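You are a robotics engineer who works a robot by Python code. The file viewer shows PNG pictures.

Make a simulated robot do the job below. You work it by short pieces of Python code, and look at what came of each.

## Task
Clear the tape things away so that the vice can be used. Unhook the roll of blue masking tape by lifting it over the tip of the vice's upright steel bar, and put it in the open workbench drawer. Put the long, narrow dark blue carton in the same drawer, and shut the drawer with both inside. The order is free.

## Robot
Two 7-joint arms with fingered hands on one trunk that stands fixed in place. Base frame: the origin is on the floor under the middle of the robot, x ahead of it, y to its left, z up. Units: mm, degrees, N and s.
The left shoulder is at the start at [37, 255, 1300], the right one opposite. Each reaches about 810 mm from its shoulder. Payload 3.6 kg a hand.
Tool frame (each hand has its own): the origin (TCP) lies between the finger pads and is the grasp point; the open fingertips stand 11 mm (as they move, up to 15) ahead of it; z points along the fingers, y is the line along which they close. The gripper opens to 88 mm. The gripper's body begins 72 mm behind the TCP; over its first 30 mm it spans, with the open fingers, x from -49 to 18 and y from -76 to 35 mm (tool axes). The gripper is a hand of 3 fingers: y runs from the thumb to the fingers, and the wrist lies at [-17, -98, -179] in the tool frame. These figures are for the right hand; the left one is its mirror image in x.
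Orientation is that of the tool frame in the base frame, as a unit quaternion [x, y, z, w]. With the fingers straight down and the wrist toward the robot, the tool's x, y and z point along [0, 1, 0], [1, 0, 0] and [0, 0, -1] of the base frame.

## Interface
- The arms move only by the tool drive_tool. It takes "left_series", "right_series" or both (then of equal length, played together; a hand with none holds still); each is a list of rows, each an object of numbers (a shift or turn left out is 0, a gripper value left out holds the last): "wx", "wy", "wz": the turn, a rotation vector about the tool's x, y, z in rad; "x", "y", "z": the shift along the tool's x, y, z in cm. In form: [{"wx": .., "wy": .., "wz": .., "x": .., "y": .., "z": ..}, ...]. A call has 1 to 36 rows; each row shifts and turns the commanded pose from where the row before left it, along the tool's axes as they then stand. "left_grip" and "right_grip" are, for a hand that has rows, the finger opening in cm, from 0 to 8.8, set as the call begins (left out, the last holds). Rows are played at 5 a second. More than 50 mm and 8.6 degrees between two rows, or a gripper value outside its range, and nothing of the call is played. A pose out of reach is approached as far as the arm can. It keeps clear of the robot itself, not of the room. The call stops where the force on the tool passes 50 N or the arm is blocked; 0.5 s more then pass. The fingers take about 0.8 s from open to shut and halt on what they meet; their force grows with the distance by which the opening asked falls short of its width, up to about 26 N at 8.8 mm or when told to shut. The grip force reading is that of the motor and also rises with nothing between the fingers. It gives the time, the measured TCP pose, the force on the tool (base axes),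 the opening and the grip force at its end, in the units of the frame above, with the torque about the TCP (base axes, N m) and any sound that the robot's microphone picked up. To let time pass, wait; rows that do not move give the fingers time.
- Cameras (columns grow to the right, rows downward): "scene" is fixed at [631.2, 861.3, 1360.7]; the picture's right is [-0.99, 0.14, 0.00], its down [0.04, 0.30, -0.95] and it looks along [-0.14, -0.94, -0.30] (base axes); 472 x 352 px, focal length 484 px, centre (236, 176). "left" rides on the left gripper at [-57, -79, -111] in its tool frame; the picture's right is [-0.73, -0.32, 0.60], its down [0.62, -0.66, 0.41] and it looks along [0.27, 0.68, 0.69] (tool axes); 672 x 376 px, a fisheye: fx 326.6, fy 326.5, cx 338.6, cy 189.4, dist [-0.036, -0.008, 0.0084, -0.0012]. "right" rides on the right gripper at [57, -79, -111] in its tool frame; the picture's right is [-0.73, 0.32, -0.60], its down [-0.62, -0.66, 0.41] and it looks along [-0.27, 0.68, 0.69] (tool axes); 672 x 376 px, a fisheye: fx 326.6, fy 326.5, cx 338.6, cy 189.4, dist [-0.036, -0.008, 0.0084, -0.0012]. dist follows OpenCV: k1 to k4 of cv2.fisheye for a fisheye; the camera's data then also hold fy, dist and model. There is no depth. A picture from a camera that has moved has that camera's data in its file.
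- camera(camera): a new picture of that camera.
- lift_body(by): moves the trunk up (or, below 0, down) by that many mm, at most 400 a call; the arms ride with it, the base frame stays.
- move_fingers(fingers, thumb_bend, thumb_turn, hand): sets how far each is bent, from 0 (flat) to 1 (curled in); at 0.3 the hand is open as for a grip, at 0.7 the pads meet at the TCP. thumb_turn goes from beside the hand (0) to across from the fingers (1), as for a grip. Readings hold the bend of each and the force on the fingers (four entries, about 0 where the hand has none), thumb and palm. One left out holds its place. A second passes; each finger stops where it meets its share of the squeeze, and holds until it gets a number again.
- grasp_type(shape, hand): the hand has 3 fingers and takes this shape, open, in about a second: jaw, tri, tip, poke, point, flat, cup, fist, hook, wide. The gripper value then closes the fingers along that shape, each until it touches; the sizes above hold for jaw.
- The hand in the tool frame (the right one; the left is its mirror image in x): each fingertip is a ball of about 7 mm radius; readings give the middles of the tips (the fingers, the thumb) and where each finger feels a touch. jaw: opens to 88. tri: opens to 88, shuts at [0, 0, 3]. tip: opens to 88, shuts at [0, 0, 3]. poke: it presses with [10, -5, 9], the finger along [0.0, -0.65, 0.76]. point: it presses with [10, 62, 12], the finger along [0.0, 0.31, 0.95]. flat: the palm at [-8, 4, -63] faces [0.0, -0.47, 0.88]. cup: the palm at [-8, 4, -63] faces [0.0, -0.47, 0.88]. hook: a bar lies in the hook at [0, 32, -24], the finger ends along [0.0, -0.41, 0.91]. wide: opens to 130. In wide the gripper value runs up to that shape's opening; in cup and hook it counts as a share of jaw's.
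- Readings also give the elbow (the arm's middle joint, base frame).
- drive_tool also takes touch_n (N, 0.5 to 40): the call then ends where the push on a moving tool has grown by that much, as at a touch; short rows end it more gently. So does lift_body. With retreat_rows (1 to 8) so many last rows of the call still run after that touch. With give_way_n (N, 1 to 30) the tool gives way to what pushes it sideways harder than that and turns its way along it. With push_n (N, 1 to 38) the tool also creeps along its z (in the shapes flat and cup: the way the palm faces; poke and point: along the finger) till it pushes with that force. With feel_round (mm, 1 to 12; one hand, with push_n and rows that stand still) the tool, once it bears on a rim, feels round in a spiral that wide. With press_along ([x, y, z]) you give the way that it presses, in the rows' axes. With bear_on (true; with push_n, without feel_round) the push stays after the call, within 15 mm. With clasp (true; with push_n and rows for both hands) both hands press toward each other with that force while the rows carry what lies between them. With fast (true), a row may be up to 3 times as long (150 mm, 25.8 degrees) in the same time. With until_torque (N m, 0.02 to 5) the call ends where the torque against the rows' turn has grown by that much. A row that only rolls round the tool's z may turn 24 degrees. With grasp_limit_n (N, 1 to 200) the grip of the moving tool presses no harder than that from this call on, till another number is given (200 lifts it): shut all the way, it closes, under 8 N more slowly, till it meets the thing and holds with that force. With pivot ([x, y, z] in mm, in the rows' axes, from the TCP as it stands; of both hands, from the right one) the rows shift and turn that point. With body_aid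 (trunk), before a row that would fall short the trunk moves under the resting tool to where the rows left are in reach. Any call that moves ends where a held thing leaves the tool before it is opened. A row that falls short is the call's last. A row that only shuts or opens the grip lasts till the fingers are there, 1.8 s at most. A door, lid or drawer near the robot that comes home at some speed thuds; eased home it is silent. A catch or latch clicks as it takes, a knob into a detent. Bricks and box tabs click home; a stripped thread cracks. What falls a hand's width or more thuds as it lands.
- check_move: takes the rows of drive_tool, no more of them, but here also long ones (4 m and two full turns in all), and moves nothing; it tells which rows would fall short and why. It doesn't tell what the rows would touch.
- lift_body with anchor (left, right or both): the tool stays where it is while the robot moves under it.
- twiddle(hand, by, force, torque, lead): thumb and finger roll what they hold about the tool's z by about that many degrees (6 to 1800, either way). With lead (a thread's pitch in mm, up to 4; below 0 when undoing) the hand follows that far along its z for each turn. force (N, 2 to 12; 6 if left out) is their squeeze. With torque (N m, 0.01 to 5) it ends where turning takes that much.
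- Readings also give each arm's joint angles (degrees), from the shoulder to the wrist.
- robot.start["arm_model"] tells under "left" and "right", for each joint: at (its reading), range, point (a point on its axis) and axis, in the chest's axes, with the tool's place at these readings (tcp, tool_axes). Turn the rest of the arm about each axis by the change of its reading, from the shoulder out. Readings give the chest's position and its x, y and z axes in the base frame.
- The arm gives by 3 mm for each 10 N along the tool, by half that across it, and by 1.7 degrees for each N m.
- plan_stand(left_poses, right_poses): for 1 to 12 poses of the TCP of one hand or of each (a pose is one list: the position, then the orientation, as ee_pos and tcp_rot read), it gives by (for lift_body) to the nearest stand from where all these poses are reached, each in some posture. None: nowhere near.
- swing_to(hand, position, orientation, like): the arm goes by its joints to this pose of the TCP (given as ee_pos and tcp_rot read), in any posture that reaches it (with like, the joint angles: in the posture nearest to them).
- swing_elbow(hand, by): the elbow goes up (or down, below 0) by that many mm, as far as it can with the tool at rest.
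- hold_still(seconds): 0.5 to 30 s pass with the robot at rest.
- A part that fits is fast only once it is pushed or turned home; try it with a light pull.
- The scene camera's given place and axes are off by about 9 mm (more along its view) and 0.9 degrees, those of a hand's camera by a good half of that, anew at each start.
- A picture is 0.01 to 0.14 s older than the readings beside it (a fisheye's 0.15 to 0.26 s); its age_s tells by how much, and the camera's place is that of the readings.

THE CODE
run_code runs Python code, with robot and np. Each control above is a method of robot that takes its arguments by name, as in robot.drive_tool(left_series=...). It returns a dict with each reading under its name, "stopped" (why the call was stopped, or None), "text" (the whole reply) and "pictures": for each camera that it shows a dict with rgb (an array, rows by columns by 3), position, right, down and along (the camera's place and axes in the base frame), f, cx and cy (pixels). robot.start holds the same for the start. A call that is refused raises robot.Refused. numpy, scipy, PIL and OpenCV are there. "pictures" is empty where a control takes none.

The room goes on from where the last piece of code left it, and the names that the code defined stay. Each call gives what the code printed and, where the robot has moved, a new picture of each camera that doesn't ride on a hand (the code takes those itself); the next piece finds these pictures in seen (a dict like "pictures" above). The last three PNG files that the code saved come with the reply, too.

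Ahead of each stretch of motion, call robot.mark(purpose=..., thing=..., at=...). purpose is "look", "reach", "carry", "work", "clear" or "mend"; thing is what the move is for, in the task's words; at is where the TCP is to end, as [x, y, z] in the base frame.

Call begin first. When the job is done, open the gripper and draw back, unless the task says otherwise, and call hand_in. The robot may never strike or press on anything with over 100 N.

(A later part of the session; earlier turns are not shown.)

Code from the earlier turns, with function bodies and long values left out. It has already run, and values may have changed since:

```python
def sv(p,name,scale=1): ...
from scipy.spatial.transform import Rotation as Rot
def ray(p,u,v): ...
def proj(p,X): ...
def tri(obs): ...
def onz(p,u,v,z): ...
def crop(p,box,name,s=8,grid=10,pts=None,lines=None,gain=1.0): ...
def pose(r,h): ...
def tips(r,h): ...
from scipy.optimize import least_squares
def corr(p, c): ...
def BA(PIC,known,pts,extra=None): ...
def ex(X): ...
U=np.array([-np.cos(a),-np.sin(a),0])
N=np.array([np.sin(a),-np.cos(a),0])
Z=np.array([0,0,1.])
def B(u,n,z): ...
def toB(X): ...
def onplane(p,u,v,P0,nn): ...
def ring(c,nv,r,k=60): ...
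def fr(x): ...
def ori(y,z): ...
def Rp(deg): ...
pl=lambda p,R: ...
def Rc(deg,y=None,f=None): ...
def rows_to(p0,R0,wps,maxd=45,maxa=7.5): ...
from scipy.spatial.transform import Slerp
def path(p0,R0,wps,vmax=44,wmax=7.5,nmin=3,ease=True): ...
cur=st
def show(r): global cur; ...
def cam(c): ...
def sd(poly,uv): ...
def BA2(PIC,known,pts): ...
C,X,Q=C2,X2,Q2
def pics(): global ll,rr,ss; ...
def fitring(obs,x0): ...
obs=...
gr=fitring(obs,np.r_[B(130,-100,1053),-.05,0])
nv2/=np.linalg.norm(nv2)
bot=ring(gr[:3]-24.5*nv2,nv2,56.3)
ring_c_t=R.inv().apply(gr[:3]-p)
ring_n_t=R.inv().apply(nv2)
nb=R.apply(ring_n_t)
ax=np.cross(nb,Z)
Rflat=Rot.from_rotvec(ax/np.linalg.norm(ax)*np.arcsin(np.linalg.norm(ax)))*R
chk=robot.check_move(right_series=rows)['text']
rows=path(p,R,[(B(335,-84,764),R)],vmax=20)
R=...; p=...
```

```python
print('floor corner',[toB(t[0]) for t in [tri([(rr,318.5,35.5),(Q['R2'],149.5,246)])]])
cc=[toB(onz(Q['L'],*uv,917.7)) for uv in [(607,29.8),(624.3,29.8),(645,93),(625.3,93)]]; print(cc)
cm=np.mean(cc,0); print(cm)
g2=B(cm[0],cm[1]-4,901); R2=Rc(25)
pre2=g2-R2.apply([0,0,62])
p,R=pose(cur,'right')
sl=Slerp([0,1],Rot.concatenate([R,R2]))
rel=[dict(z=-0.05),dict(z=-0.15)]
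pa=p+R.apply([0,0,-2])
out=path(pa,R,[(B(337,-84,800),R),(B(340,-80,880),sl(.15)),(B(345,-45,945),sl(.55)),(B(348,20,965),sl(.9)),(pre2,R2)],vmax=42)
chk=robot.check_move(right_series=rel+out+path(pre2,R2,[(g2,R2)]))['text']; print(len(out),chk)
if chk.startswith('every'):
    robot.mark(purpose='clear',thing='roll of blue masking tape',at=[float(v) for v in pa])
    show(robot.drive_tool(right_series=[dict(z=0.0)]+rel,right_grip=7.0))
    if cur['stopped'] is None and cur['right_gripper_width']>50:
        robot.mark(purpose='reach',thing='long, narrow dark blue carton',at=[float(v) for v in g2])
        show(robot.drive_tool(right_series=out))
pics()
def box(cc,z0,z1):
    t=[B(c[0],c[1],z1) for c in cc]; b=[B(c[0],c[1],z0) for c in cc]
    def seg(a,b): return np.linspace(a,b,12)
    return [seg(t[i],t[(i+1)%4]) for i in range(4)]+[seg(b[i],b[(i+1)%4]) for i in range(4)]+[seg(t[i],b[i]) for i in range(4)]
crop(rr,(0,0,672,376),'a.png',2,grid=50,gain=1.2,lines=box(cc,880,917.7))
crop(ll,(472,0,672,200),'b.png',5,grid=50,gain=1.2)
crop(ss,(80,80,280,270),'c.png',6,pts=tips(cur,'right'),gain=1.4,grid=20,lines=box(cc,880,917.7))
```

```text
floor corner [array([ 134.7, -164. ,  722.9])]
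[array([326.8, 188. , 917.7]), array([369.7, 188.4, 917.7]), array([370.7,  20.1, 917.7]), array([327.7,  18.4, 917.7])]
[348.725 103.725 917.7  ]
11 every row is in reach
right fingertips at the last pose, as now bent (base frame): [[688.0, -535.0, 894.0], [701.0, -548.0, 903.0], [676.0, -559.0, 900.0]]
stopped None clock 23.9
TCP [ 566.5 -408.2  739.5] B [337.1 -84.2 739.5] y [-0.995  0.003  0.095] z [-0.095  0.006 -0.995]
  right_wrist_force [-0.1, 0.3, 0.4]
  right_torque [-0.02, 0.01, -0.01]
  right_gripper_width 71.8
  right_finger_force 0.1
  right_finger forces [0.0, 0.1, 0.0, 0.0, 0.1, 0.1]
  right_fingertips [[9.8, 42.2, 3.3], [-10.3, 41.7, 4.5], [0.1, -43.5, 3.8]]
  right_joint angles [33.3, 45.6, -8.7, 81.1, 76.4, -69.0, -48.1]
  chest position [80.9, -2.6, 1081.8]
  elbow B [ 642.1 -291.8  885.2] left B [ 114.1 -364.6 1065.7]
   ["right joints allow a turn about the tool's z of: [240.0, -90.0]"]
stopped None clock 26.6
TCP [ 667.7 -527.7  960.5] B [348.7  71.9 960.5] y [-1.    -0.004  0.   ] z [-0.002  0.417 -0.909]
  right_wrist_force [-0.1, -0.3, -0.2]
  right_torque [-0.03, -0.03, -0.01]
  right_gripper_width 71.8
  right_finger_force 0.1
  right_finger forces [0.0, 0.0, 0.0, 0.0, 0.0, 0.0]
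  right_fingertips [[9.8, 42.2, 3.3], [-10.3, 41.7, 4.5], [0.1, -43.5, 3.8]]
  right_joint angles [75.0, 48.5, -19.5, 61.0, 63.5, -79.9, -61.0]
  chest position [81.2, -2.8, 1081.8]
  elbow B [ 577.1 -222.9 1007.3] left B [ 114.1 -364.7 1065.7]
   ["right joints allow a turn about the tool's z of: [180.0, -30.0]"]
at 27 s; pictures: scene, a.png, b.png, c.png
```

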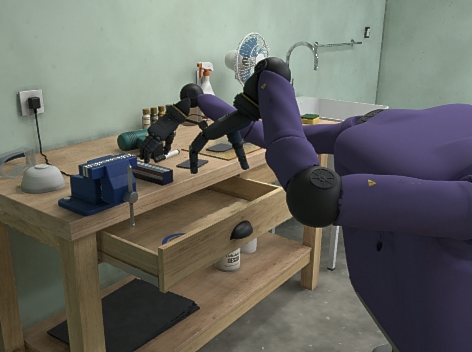

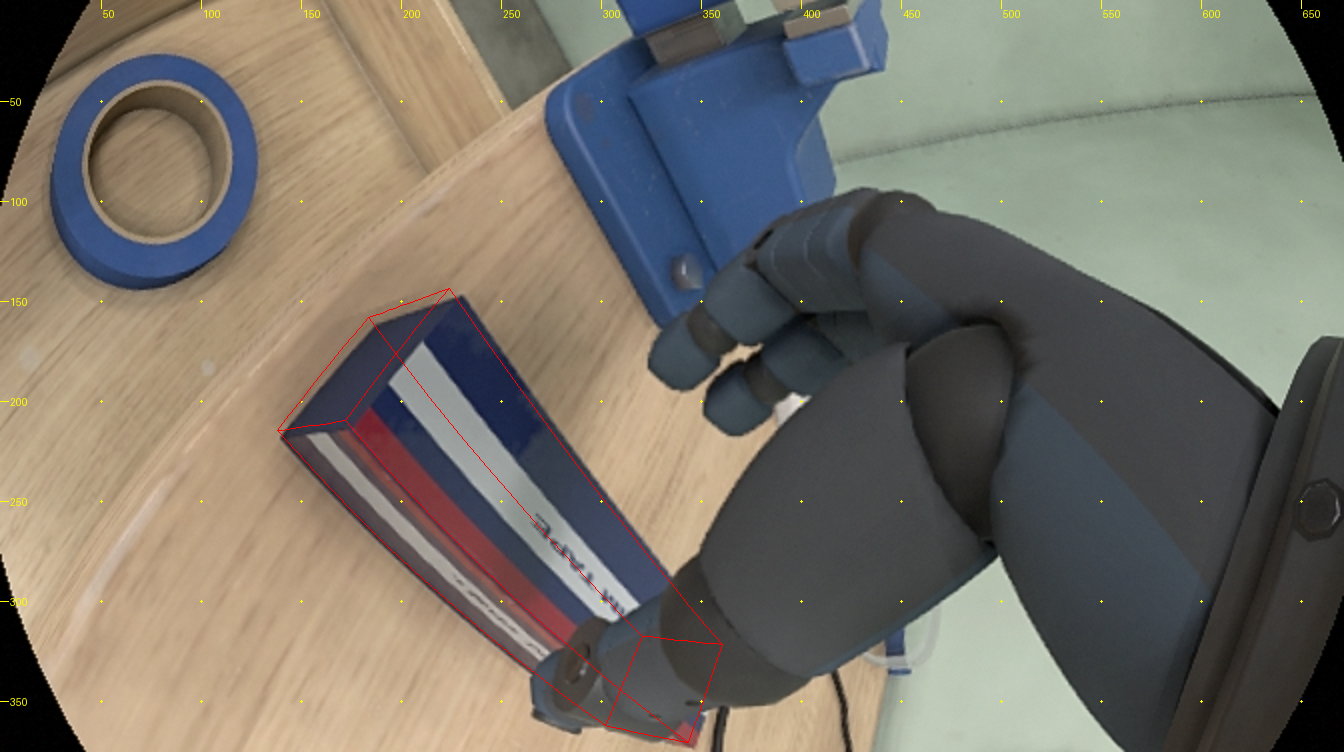

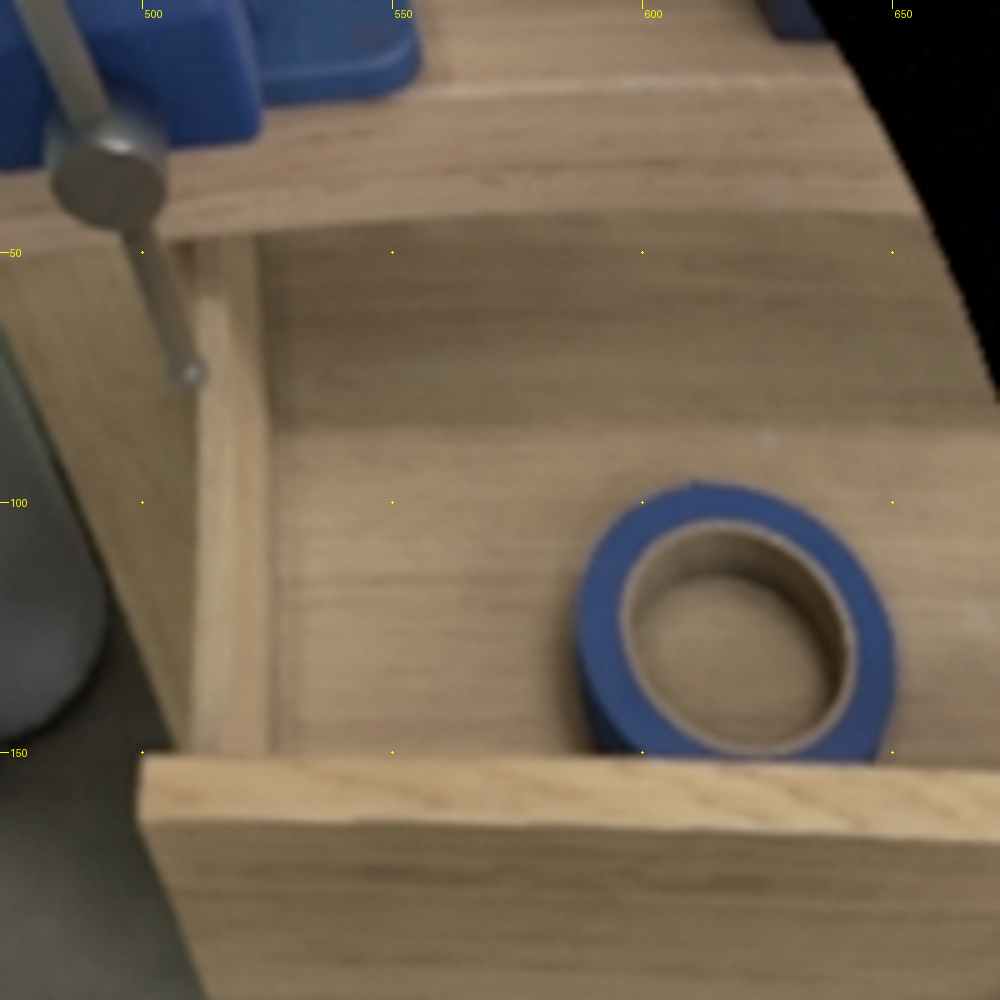

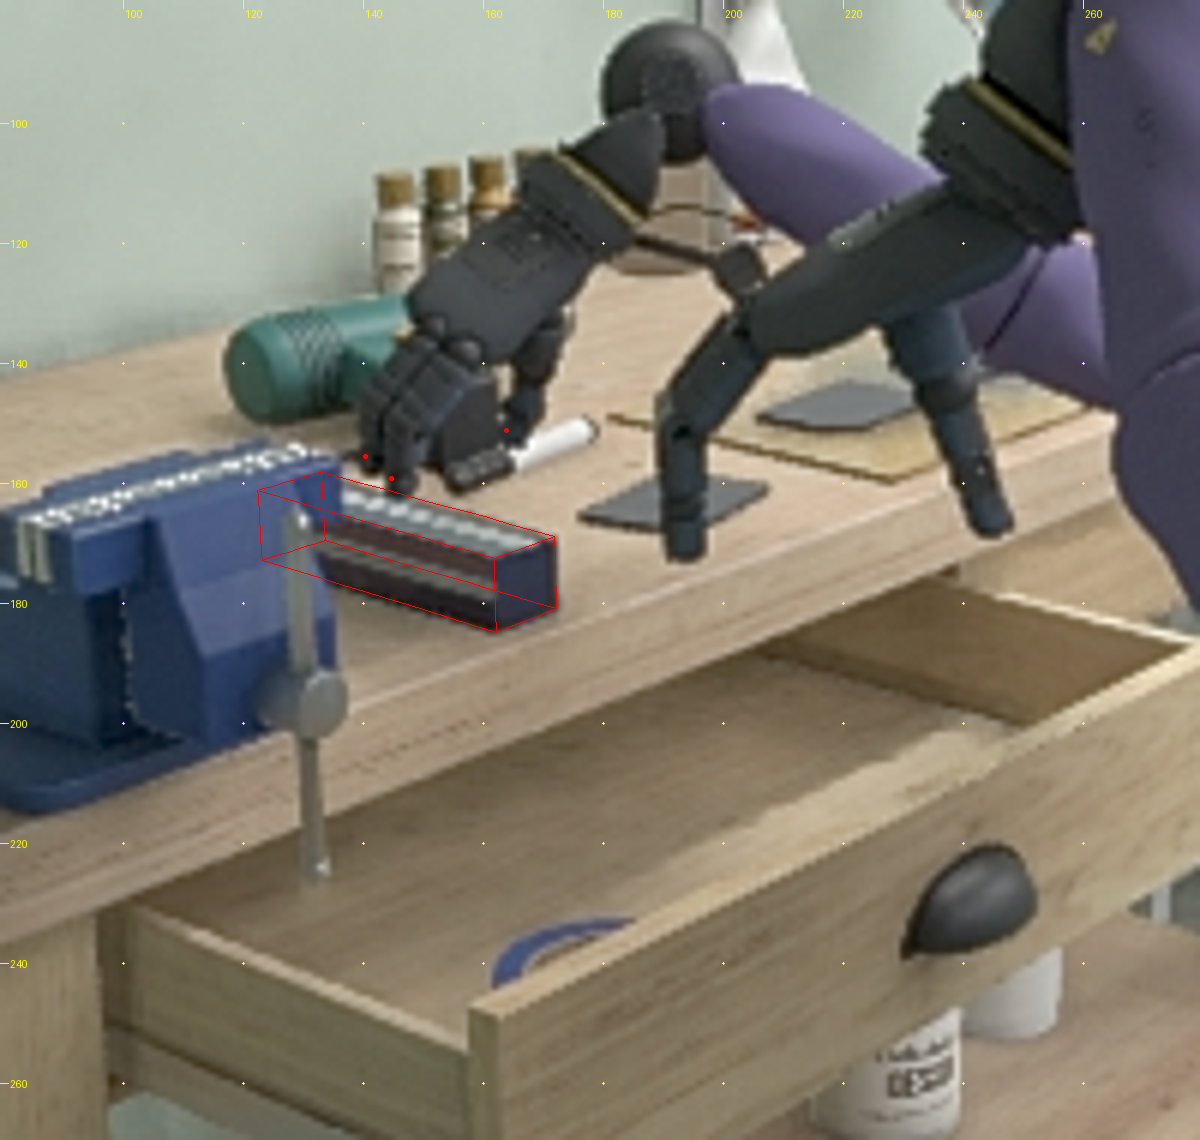

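```python
g2=B(348.5,103,901)
p,R=pose(cur,'right')
def Rdraw(deg,tilt=25):
    return Rot.from_rotvec([0,0,-np.radians(deg)])*Rc(tilt)
def carry_wps(p):
    return [(p+22*Z,Rc(25)),(p+45*Z-15*N+8*U,Rdraw(5)),(B(430,10,955),Rdraw(45)),(B(505,-66,940),Rdraw(90)),(B(520,-76,915),Rdraw(98))]
a_=path(p,R,[(g2,R2)],vmax=20); b_=path(g2,R2,carry_wps(g2)); c_=path(*carry_wps(g2)[-1],[(B(520,-76,800),Rdraw(98)),(B(520,-68,738),Rdraw(98))],ease=False)
chk=robot.check_move(right_series=a_+b_+c_)['text']; print(len(a_),len(b_),len(c_),chk)
if chk.startswith('every'):
    robot.mark(purpose='reach',thing='long, narrow dark blue carton',at=[float(v) for v in g2])
    show(robot.drive_tool(right_series=a_))
    if cur['stopped'] is None and np.linalg.norm(cur['right_wrist_force'])<3:
        show(robot.drive_tool(right_series=[{'z':0.0}],right_grip=0.0,grasp_limit_n=15))
pics()
crop(rr,(0,0,672,376),'a.png',2,grid=50,gain=1.2)
crop(ss,(80,80,280,270),'c.png',6,pts=tips(cur,'right'),gain=1.4,grid=20)
```

```text
6 16 5 every row is in reach
right fingertips at the last pose, as now bent (base frame): [[480.0, -579.0, 727.0], [465.0, -589.0, 735.0], [422.0, -514.0, 731.0]]
stopped None clock 28.2
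TCP [ 689.2 -551.   899.6] B [349.7 103.6 899.6] y [-1.     0.006 -0.002] z [ 0.004  0.427 -0.904]
  right_wrist_force [0.1, 0.1, 0.4]
  right_torque [0.0, -0.03, 0.01]
  right_gripper_width 71.8
  right_finger_force 0.0
  right_finger forces [0.1, 0.0, 0.0, 0.1, 0.0, 0.1]
  right_fingertips [[9.8, 42.2, 3.3], [-10.3, 41.7, 4.5], [0.1, -43.5, 3.8]]
  right_joint angles [75.2, 44.6, -19.9, 46.7, 62.8, -71.4, -71.6]
  chest position [81.3, -2.7, 1081.8]
  elbow B [ 558.2 -220.4 1002.3] left B [ 114.1 -364.6 1065.7]
   ["right joints allow a turn about the tool's z of: [160.0, -10.0]"]
stopped None clock 30.2
TCP [ 690.4 -552.3  899. ] B [349.7 105.4 899. ] y [-1.     0.006 -0.002] z [ 0.004  0.427 -0.904]
  right_wrist_force [0.5, 0.4, 0.0]
  right_torque [0.05, -0.01, -0.01]
  right_gripper_width 37.2
  right_finger_force 15.0
  right_finger forces [7.5, 7.5, 0.0, 0.0, 14.9, 0.0]
  right_fingertips [[9.8, 24.7, 3.4], [-9.5, 23.7, 3.1], [-0.1, -30.6, 2.9]]
  right_joint angles [75.2, 44.6, -19.9, 46.6, 62.8, -71.4, -71.7]
  chest position [81.3, -2.8, 1081.7]
  elbow B [ 558.2 -220.4 1002.3] left B [ 114.1 -364.6 1065.7]
   ["right joints allow a turn about the tool's z of: [160.0, -10.0]"]
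at 30 s; pictures: scene, a.png, c.png
```

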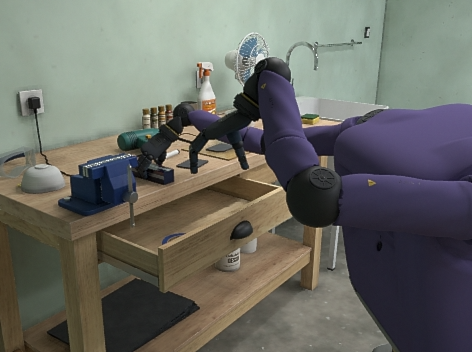

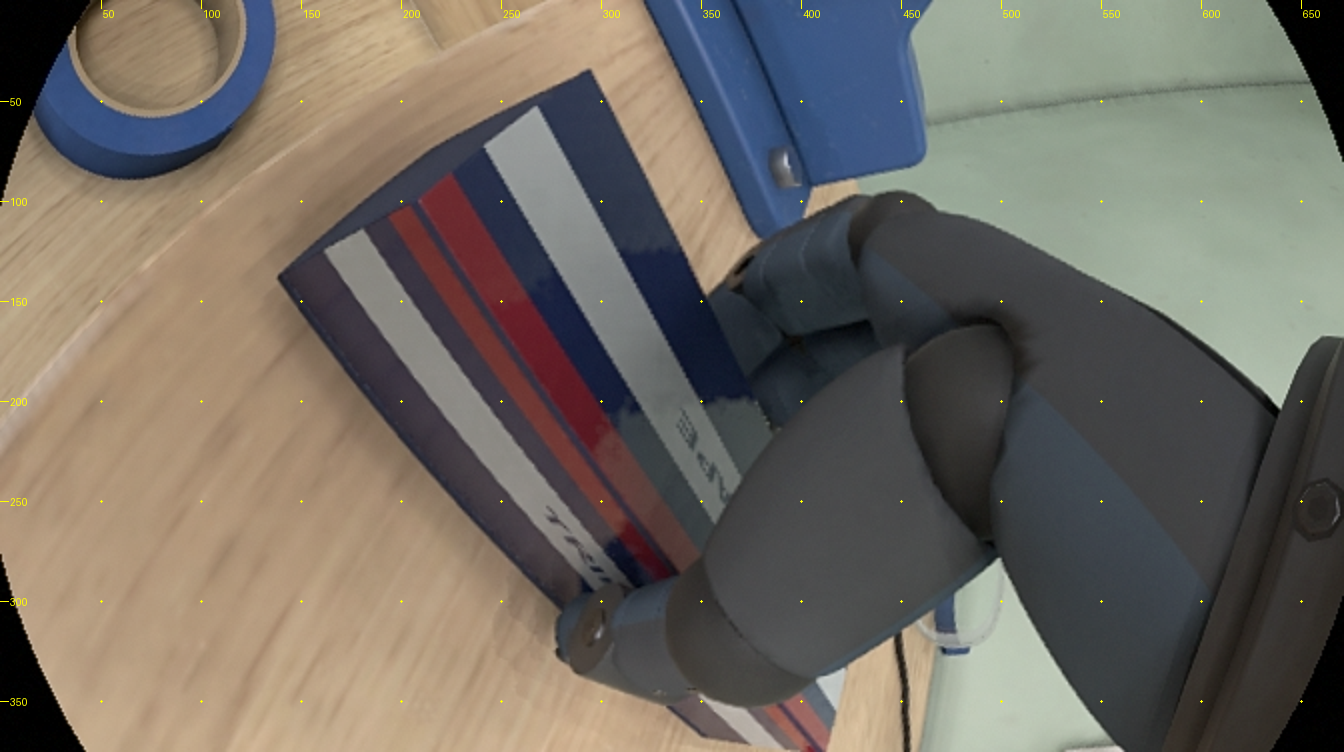

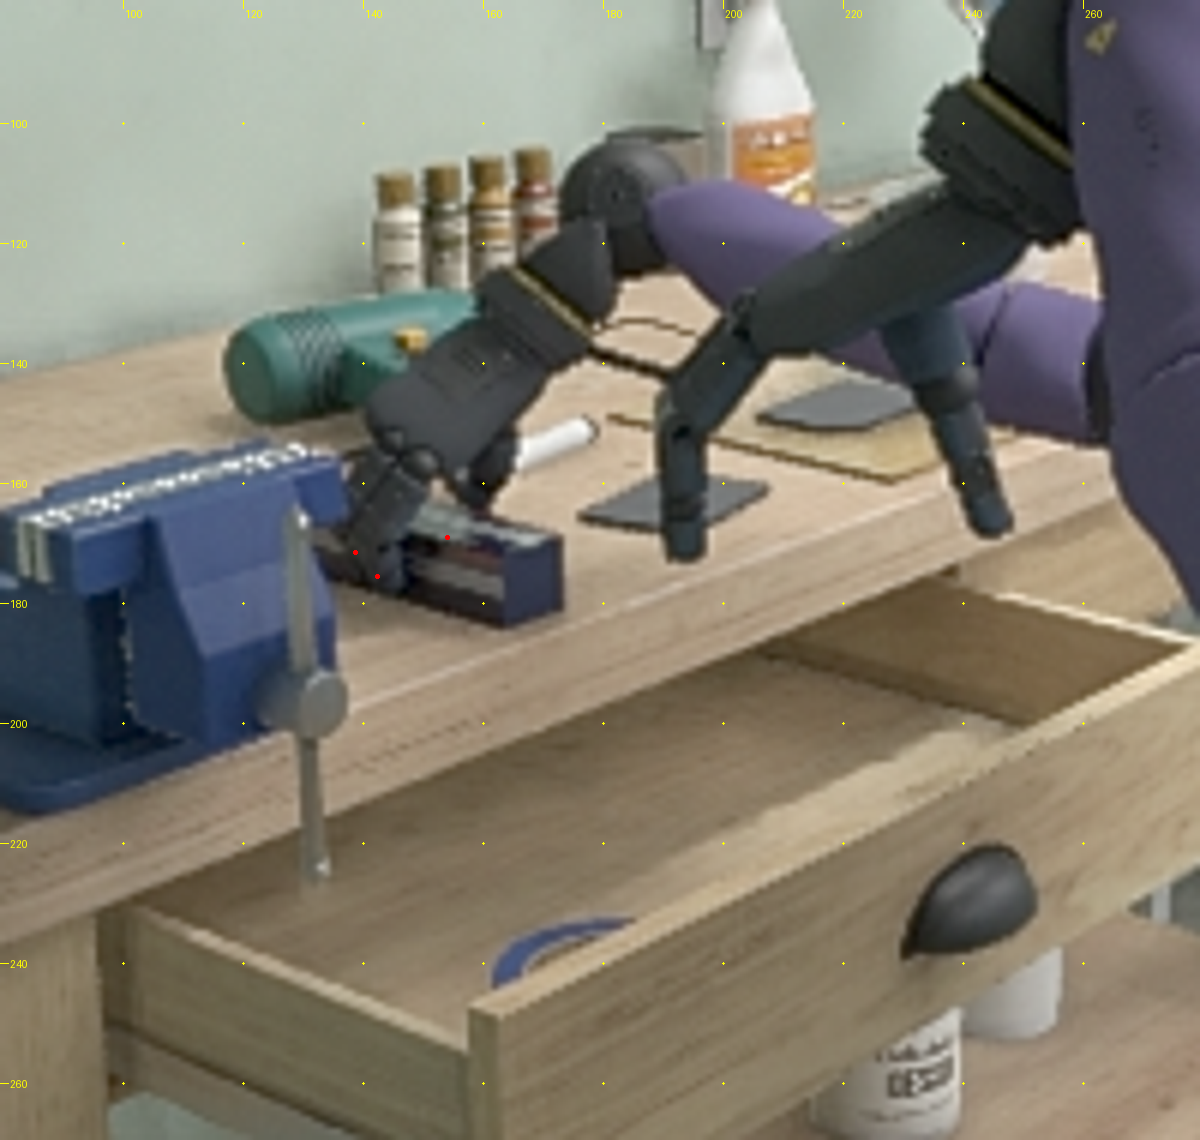

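```python
p,R=pose(cur,'right')
robot.mark(purpose='carry',thing='long, narrow dark blue carton',at=[float(v) for v in B(520,-68,740)])
wps=carry_wps(p); wps[0]=(p+25*Z,R)
rows=path(p,R,wps,vmax=36,wmax=7.0)
chk=robot.check_move(right_series=rows)['text']; print(len(rows),chk)
if chk.startswith('every'):
    show(robot.drive_tool(right_series=rows))
pics()
crop(rr,(0,0,672,376),'a.png',2,grid=50,gain=1.2)
crop(ll,(472,0,672,200),'b.png',5,grid=50,gain=1.2)
crop(ss,(120,60,340,270),'c.png',5,pts=tips(cur,'right'),gain=1.4,grid=20)
```

```text
17 every row is in reach
right fingertips at the last pose, as now bent (base frame): [[462.0, -556.0, 907.0], [448.0, -567.0, 916.0], [423.0, -518.0, 911.0]]
stopped None clock 34.2
TCP [ 441.1 -543.1  913.5] B [521.1 -75.9 913.5] y [0.135 0.991 0.005] z [ 0.422 -0.053 -0.905]
  right_wrist_force [-0.3, 0.1, 0.3]
  right_torque [0.04, 0.01, -0.03]
  right_gripper_width 36.3
  right_finger_force 15.1
  right_finger forces [7.7, 7.6, 0.0, 0.0, 15.5, 0.0]
  right_fingertips [[10.2, 22.2, 3.5], [-9.9, 22.5, 3.0], [0.4, -30.6, 2.2]]
  right_joint angles [55.8, 77.2, -36.9, 115.2, 41.0, -115.5, 63.3]
  chest position [81.0, -1.1, 1080.5]
  elbow B [ 720.  -255.7 1032.5] left B [ 114.1 -364.5 1065.7]
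   ["right joints allow a turn about the tool's z of: [0.0, -140.0]"]
at 34 s; pictures: scene, a.png, b.png, c.png
```

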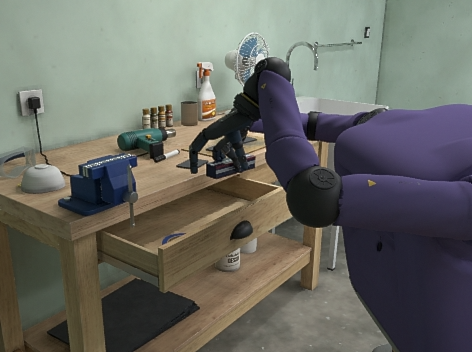

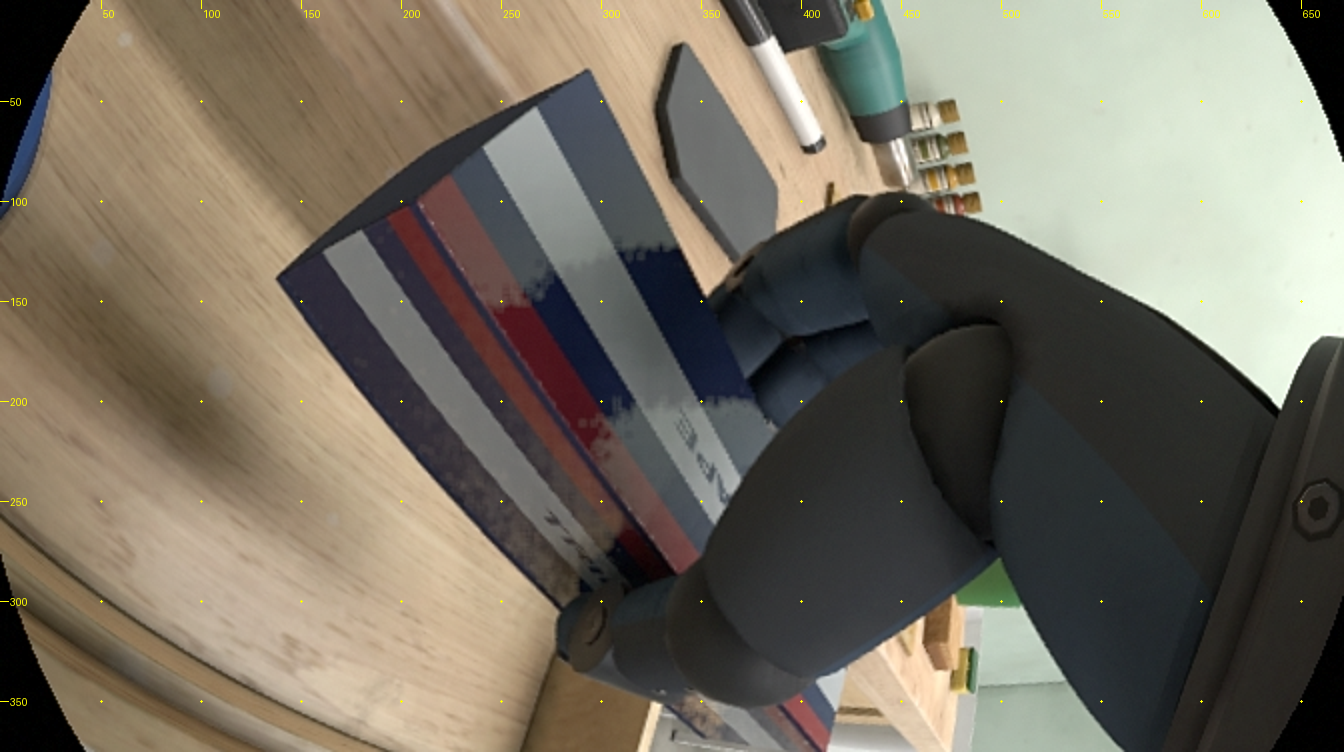

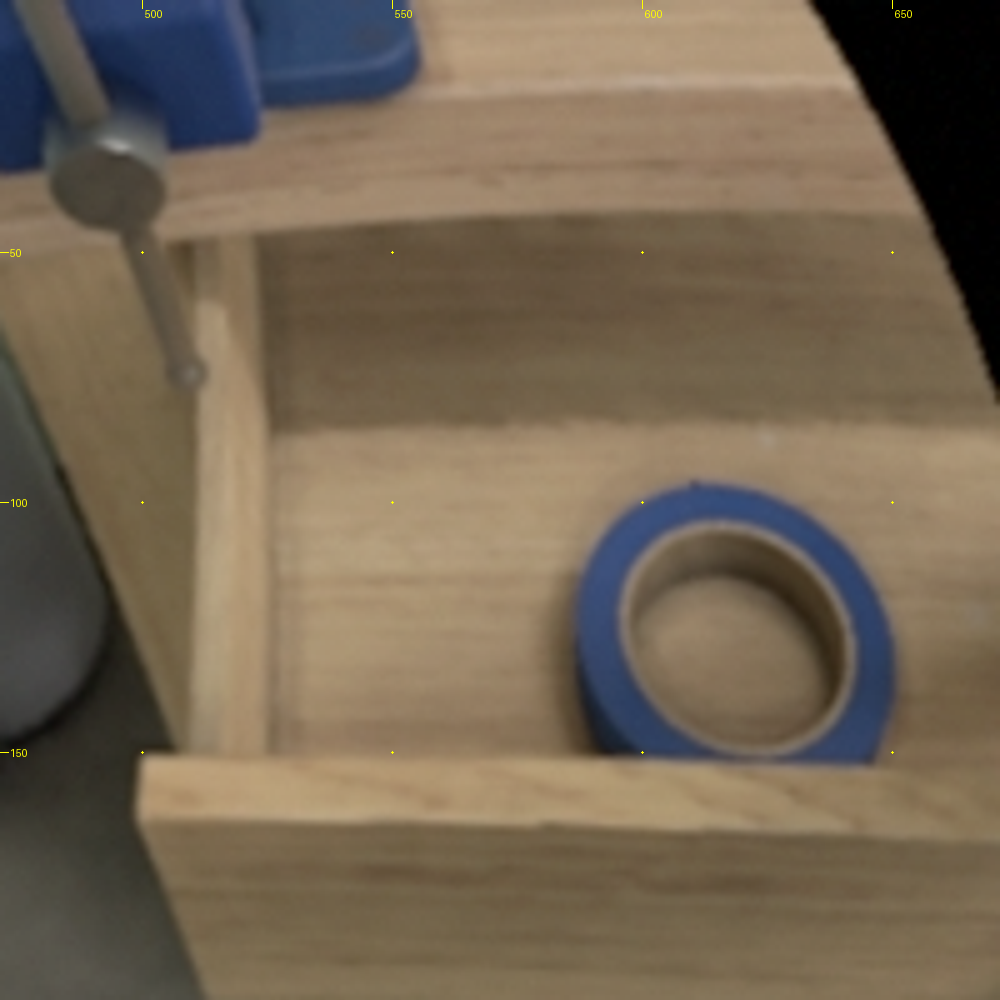

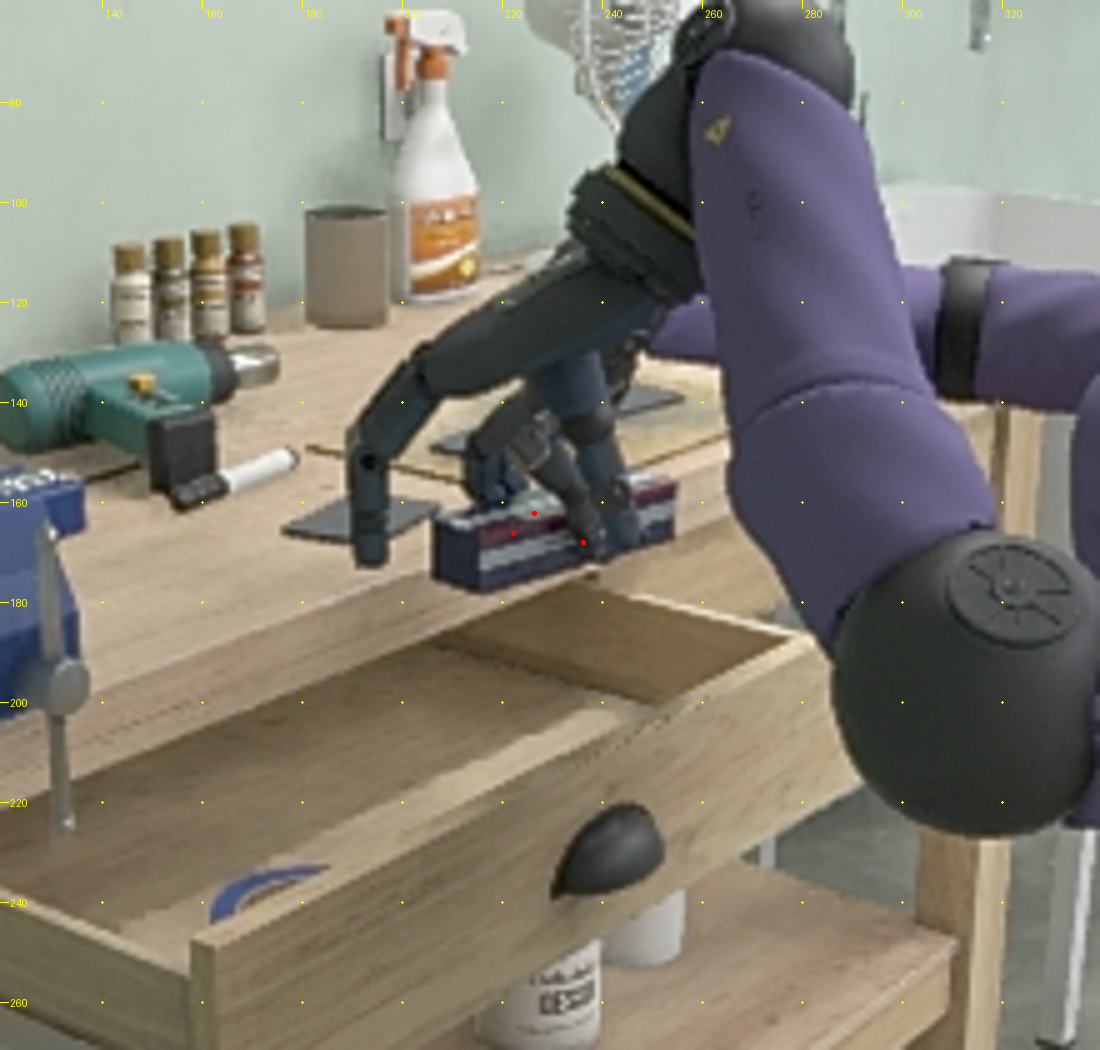

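```python
p,R=pose(cur,'right')
rows=path(p,R,[(B(520,-77,850),R),(B(520,-75,795),R),(B(520,-70,754),R)],vmax=28)
chk=robot.check_move(right_series=rows+path(B(520,-70,754),R,[(B(520,-70,730),R)]))['text']; print(len(rows),chk)
if chk.startswith('every'):
    show(robot.drive_tool(right_series=rows))
    if cur['stopped'] is None and np.linalg.norm(cur['right_wrist_force'])<3:
        p,R=pose(cur,'right')
        show(robot.drive_tool(right_series=path(p,R,[(p-22*Z,R)],vmax=3,ease=False),touch_n=3))
pics()
crop(rr,(0,0,672,376),'a.png',2,grid=50,gain=1.2)
crop(ss,(120,60,340,270),'c.png',5,pts=tips(cur,'right'),gain=1.4,grid=20)
```

```text
8 every row is in reach
right fingertips at the last pose, as now bent (base frame): [[467.0, -558.0, 724.0], [452.0, -569.0, 732.0], [428.0, -520.0, 728.0]]
stopped None clock 36.1
TCP [ 445.4 -542.1  755.6] B [517.3 -73.6 755.6] y [0.133 0.991 0.003] z [ 0.421 -0.054 -0.905]
  right_wrist_force [0.2, 0.7, -0.5]
  right_torque [0.0, 0.01, 0.0]
  right_gripper_width 36.3
  right_finger_force 15.0
  right_finger forces [7.7, 7.8, 0.0, 0.1, 15.6, 0.1]
  right_fingertips [[10.2, 22.2, 3.5], [-9.9, 22.5, 3.0], [0.4, -30.6, 2.2]]
  right_joint angles [41.8, 71.6, -47.3, 106.3, 29.6, -97.6, 75.5]
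  chest position [80.7, -1.0, 1082.5]
  elbow B [ 711.6 -261.7  985.6] left B [ 114.1 -364.6 1065.7]
   ["right joints allow a turn about the tool's z of: [30.0, -220.0]"]
stopped stopped in row 7 (right hand): the force on the tool changed by as much as was asked; the commanded pose now lies on the row's line, as far along as the tool got clock 38.1
TCP [ 446.4 -543.2  738.4] B [517.4 -72.1 738.4] y [0.133 0.991 0.003] z [ 0.421 -0.054 -0.905]
  right_wrist_force [1.0, 0.2, 0.4]
  right_torque [0.04, -0.01, -0.05]
  right_gripper_width 36.3
  right_finger_force 15.4
  right_finger forces [7.5, 8.2, 0.1, 0.0, 15.6, 0.0]
  right_fingertips [[10.2, 22.2, 3.5], [-9.9, 22.5, 3.0], [0.4, -30.6, 2.2]]
  right_joint angles [40.9, 70.0, -47.9, 104.4, 28.1, -96.2, 75.9]
  chest position [80.5, -0.9, 1082.5]
  elbow B [ 704.6 -264.7  978.1] left B [ 114.1 -364.5 1065.6]
   ["right joints allow a turn about the tool's z of: [30.0, -180.0]", "stopped in row 7 (right hand): the force on the tool changed by as much as was asked; the commanded pose now lies on the row's line, as far along as the tool got"]
at 38 s; pictures: scene, a.png, c.png
```

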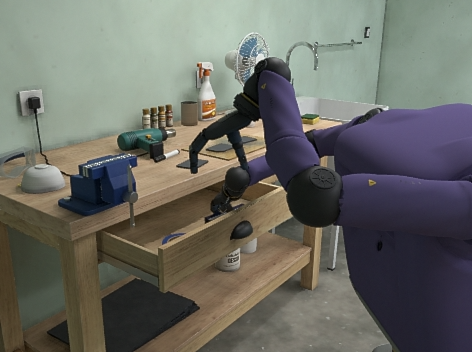

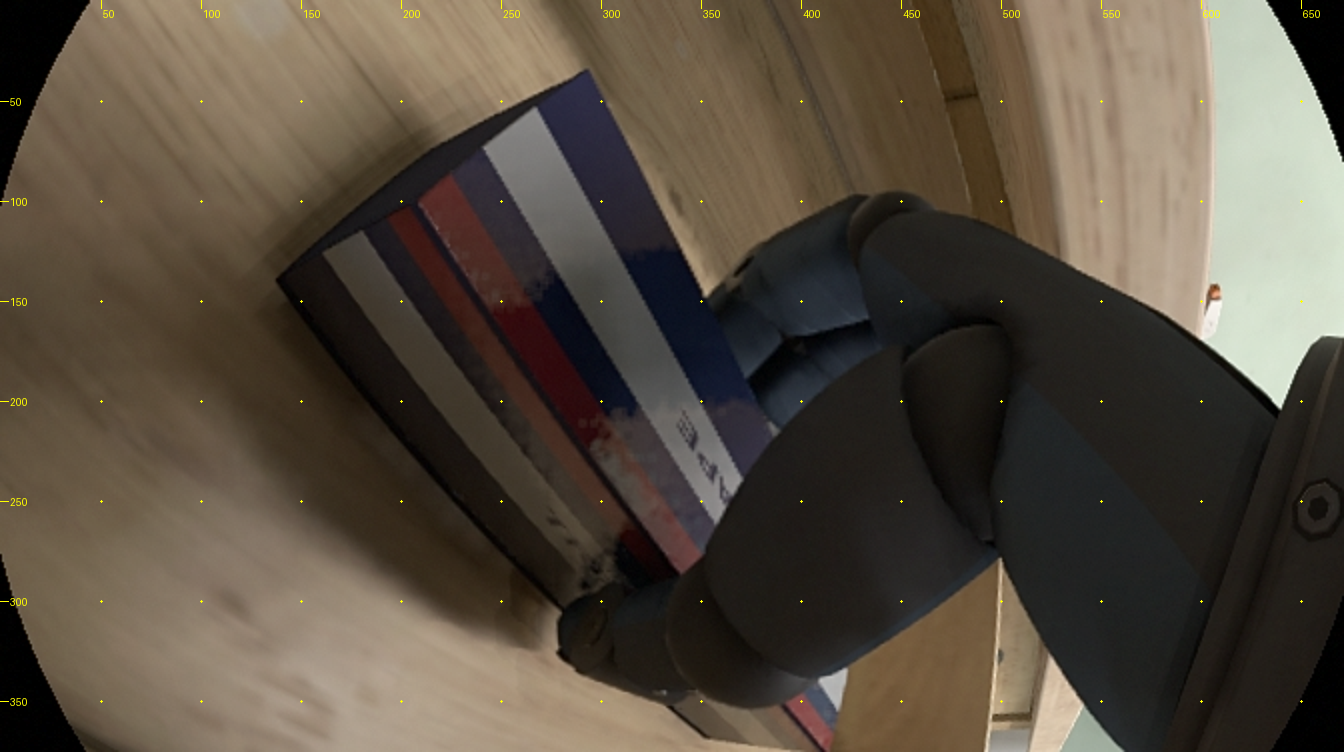

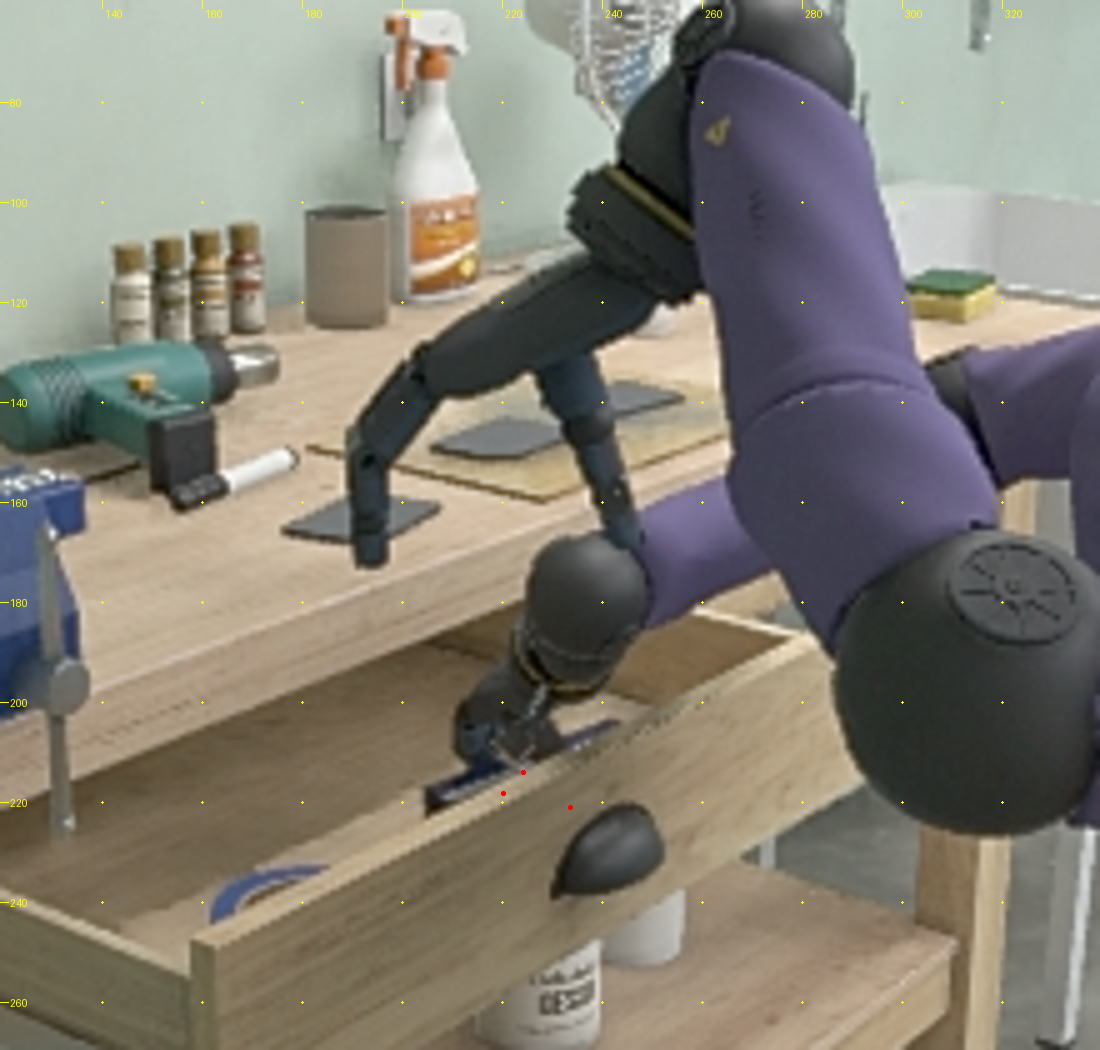

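```python
p,R=pose(cur,'right')
def Rpush(th,psi): return Rot.from_rotvec([0,0,np.radians(psi)])*Rp(th)
def plan(u,th,psi,z=750):
    Rq=Rpush(th,psi); sl=Slerp([0,1],Rot.concatenate([R,Rq]))
    w1=[(B(516,-74,778),R),(B(516,-90,810),R),(B(518,-120,855),sl(.12))]
    w2=[(B((u+518)/2,-185,872),sl(.35)),(B(u,-240,845),sl(.62)),(B(u,-245,785),sl(.9)),(B(u,-222,z),Rq)]
    w3=[(B(u,45,z),Rq)]
    return w1,w2,w3
for u in (520,570):
  for th in (42,50):
    for psi in (0,20,35):
        w1,w2,w3=plan(u,th,psi)
        rows=path(p,R,w1+w2+w3,ease=False)
        t=robot.check_move(right_series=rows)['text'].split('\nright fingertips')[0]
        print(u,th,psi,len(rows),t[:330])
```

```text
520 42 0 19 right hand would fall short: row 6, 7, 8, 9, 10, 11 (row 6: joint 4 at its end (1 is at the shoulder); short by 25.0 mm and 5.0 degrees; another posture of the arm reaches the last pose; with body_aid the robot looks for a place from which the rows are in reach)
520 42 20 20 right hand would fall short: row 6, 7, 8, 9, 10, 11, 12 (row 6: joint 4 at its end (1 is at the shoulder); short by 22.0 mm and 5.0 degrees; another posture of the arm reaches the last pose; with body_aid the robot looks for a place from which the rows are in reach)
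520 42 35 22 right hand would fall short: row 6, 7, 8, 9, 10, 11, 12, 13, 14 (row 6: joint 4 at its end (1 is at the shoulder); short by 12.0 mm and 3.0 degrees; another posture of the arm reaches the last pose; with body_aid the robot looks for a place from which the rows are in reach)
520 50 0 18 right hand would fall short: row 6, 7, 8, 9, 10 (row 6: joint 4 at its end (1 is at the shoulder); short by 33.0 mm and 6.0 degrees; another posture of the arm reaches the last pose; with body_aid the robot looks for a place from which the rows are in reach)
520 50 20 20 right hand would fall short: row 6, 7, 8, 9, 10, 11, 12 (row 6: joint 4 at its end (1 is at the shoulder); short by 19.0 mm and 4.0 degrees; another posture of the arm reaches the last pose; with body_aid the robot looks for a place from which the rows are in reach)
520 50 35 21 right hand would fall short: row 6, 7, 8, 9, 10, 11, 12, 13 (row 6: joint 4 at its end (1 is at the shoulder); short by 15.0 mm and 3.0 degrees; another posture of the arm reaches the last pose; with body_aid the robot looks for a place from which the rows are in reach)
570 42 0 19 right hand would fall short: row 6, 7, 8, 9, 10, 11 (row 6: joint 4 at its end (1 is at the shoulder); short by 32.0 mm and 6.0 degrees; another posture of the arm reaches the last pose; with body_aid the robot looks for a place from which the rows are in reach)
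570 42 20 20 right hand would fall short: row 6, 7, 8, 9, 10, 11, 12 (row 6: joint 4 at its end (1 is at the shoulder); short by 28.0 mm and 6.0 degrees; another posture of the arm reaches the last pose; with body_aid the robot looks for a place from which the rows are in reach)
570 42 35 22 right hand would fall short: row 6, 7, 8, 9, 10, 11, 12, 13, 14 (row 6: joint 4 at its end (1 is at the shoulder); short by 16.0 mm and 4.0 degrees; another posture of the arm reaches the last pose; with body_aid the robot looks for a place from which the rows are in reach)
570 50 0 19 right hand would fall short: row 6, 7, 8, 9, 10 (row 6: joint 4 at its end (1 is at the shoulder); short by 26.0 mm and 4.0 degrees; another posture of the arm reaches the last pose; with body_aid the robot looks for a place from which the rows are in reach)
570 50 20 20 right hand would fall short: row 6, 7, 8, 9, 10, 11, 12 (row 6: joint 4 at its end (1 is at the shoulder); short by 24.0 mm and 5.0 degrees; another posture of the arm reaches the last pose; with body_aid the robot looks for a place from which the rows are in reach)
570 50 35 21 right hand would fall short: row 6, 7, 8, 9, 10, 11, 12, 13 (row 6: joint 4 at its end (1 is at the shoulder); short by 19.0 mm and 4.0 degrees; another posture of the arm reaches the last pose; with body_aid the robot looks for a place from which the rows are in reach)
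at 38 s; pictures: scene
```

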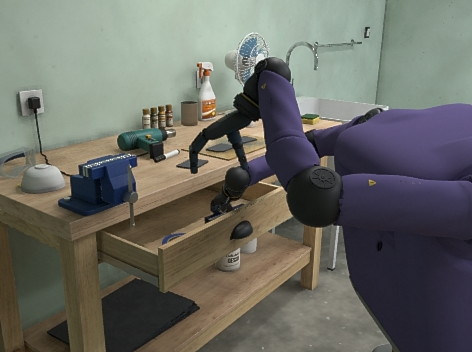

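```python
def plan(u,th,psi,z=750):
    Rq=Rpush(th,psi); sl=Slerp([0,1],Rot.concatenate([R,Rq]))
    w1=[(B(516,-74,778),R),(B(512,-90,810),R),(B(490,-118,852),sl(.12))]
    w2=[(B(0.45*u+0.55*490,-180,866),sl(.35)),(B(0.85*u+0.15*490,-236,842),sl(.62)),(B(u,-243,785),sl(.9)),(B(u,-222,z),Rq)]
    w3=[(B(u,45,z),Rq)]
    return w1,w2,w3
for u in (335,300):
  for th in (42,50):
    for psi in (0,20,35):
        w1,w2,w3=plan(u,th,psi)
        rows=path(p,R,w1+w2+w3,ease=False)
        t=robot.check_move(right_series=rows)['text'].split('\nright fingertips')[0]
        print(u,th,psi,len(rows),t[:250])
```

```text
335 42 0 20 every row is in reach
335 42 20 21 every row is in reach
335 42 35 22 right hand would fall short: row 8, 9, 10 (row 8: joint 4, 6 at its end (1 is at the shoulder); short by 11.0 mm and 2.0 degrees; another posture of the arm reaches the last pose; with body_aid the robot looks for a place from which the rows are in r
335 50 0 20 every row is in reach
335 50 20 20 every row is in reach
335 50 35 21 right hand would fall short: row 8, 9, 10 (row 8: joint 4, 6 at its end (1 is at the shoulder); short by 10.0 mm and 2.0 degrees; another posture of the arm reaches the last pose; with body_aid the robot looks for a place from which the rows are in r
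300 42 0 21 every row is in reach
300 42 20 21 every row is in reach
300 42 35 23 every row is in reach
300 50 0 21 every row is in reach
300 50 20 21 every row is in reach
300 50 35 22 every row is in reach
at 38 s; pictures: scene
```

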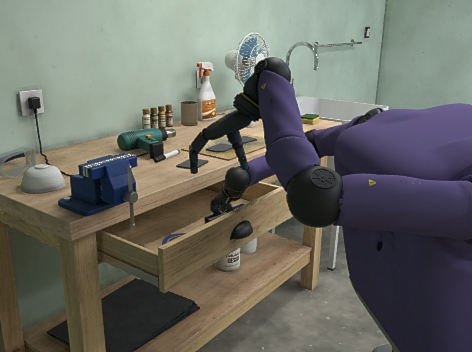

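```python
w1,w2,w3=plan(328,40,0,z=748)
print(robot.check_move(right_series=path(p,R,w1+w2+w3,ease=False))['text'])
robot.mark(purpose='clear',thing='long, narrow dark blue carton',at=[float(v) for v in w1[-1][0]])
show(robot.drive_tool(right_series=[dict(z=0.0),dict(z=0.0),dict(z=-0.1)],right_grip=6.0,grasp_limit_n=200))
if cur['stopped'] is None and cur['right_gripper_width']>52:
    show(robot.drive_tool(right_series=path(*pose(cur,'right'),w1,vmax=30)))
pics()
crop(rr,(0,0,672,376),'a.png',2,grid=50,gain=1.2)
crop(ss,(120,60,340,270),'c.png',5,pts=tips(cur,'right'),gain=1.4,grid=20)
```

```text
every row is in reach
right fingertips at the last pose, as now bent (base frame): [[684.0, -501.0, 766.0], [669.0, -515.0, 766.0], [652.0, -483.0, 724.0]]
stopped None clock 39.7
TCP [ 447.2 -543.   739.8] B [516.7 -71.7 739.8] y [0.132 0.991 0.007] z [ 0.421 -0.05  -0.906]
  right_wrist_force [0.0, -0.2, 0.5]
  right_torque [0.01, 0.01, 0.0]
  right_gripper_width 61.5
  right_finger_force 0.1
  right_finger forces [0.1, 0.1, 0.0, 0.0, 0.0, 0.1]
  right_fingertips [[10.4, 36.9, 3.7], [-10.2, 37.5, 4.3], [0.0, -39.1, 2.7]]
  right_joint angles [40.9, 70.1, -47.9, 104.6, 28.1, -96.4, 76.0]
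  chest position [80.6, -0.9, 1082.5]
  elbow B [ 710.8 -266.1  977.7] left B [ 114.  -364.7 1065.7]
   ["right joints allow a turn about the tool's z of: [30.0, -180.0]"]
stopped None clock 41.5
TCP [ 435.9 -492.8  852.3] B [ 489.6 -115.4  852.3] y [0.103 0.99  0.098] z [ 0.38   0.052 -0.924]
  right_wrist_force [-0.3, -0.5, -0.6]
  right_torque [-0.01, -0.01, 0.02]
  right_gripper_width 61.5
  right_finger_force 0.1
  right_finger forces [0.0, 0.1, 0.0, 0.1, 0.0, 0.1]
  right_fingertips [[10.4, 36.9, 3.7], [-10.2, 37.5, 4.3], [0.0, -39.1, 2.7]]
  right_joint angles [46.9, 74.2, -41.3, 124.7, 32.3, -113.6, 78.3]
  chest position [80.6, -0.8, 1082.5]
  elbow B [ 717.5 -256.3 1006.5] left B [ 113.9 -364.6 1065.6]
   ["right joints allow a turn about the tool's z of: [0.0, -250.0]"]
at 41 s; pictures: scene, a.png, c.png
```

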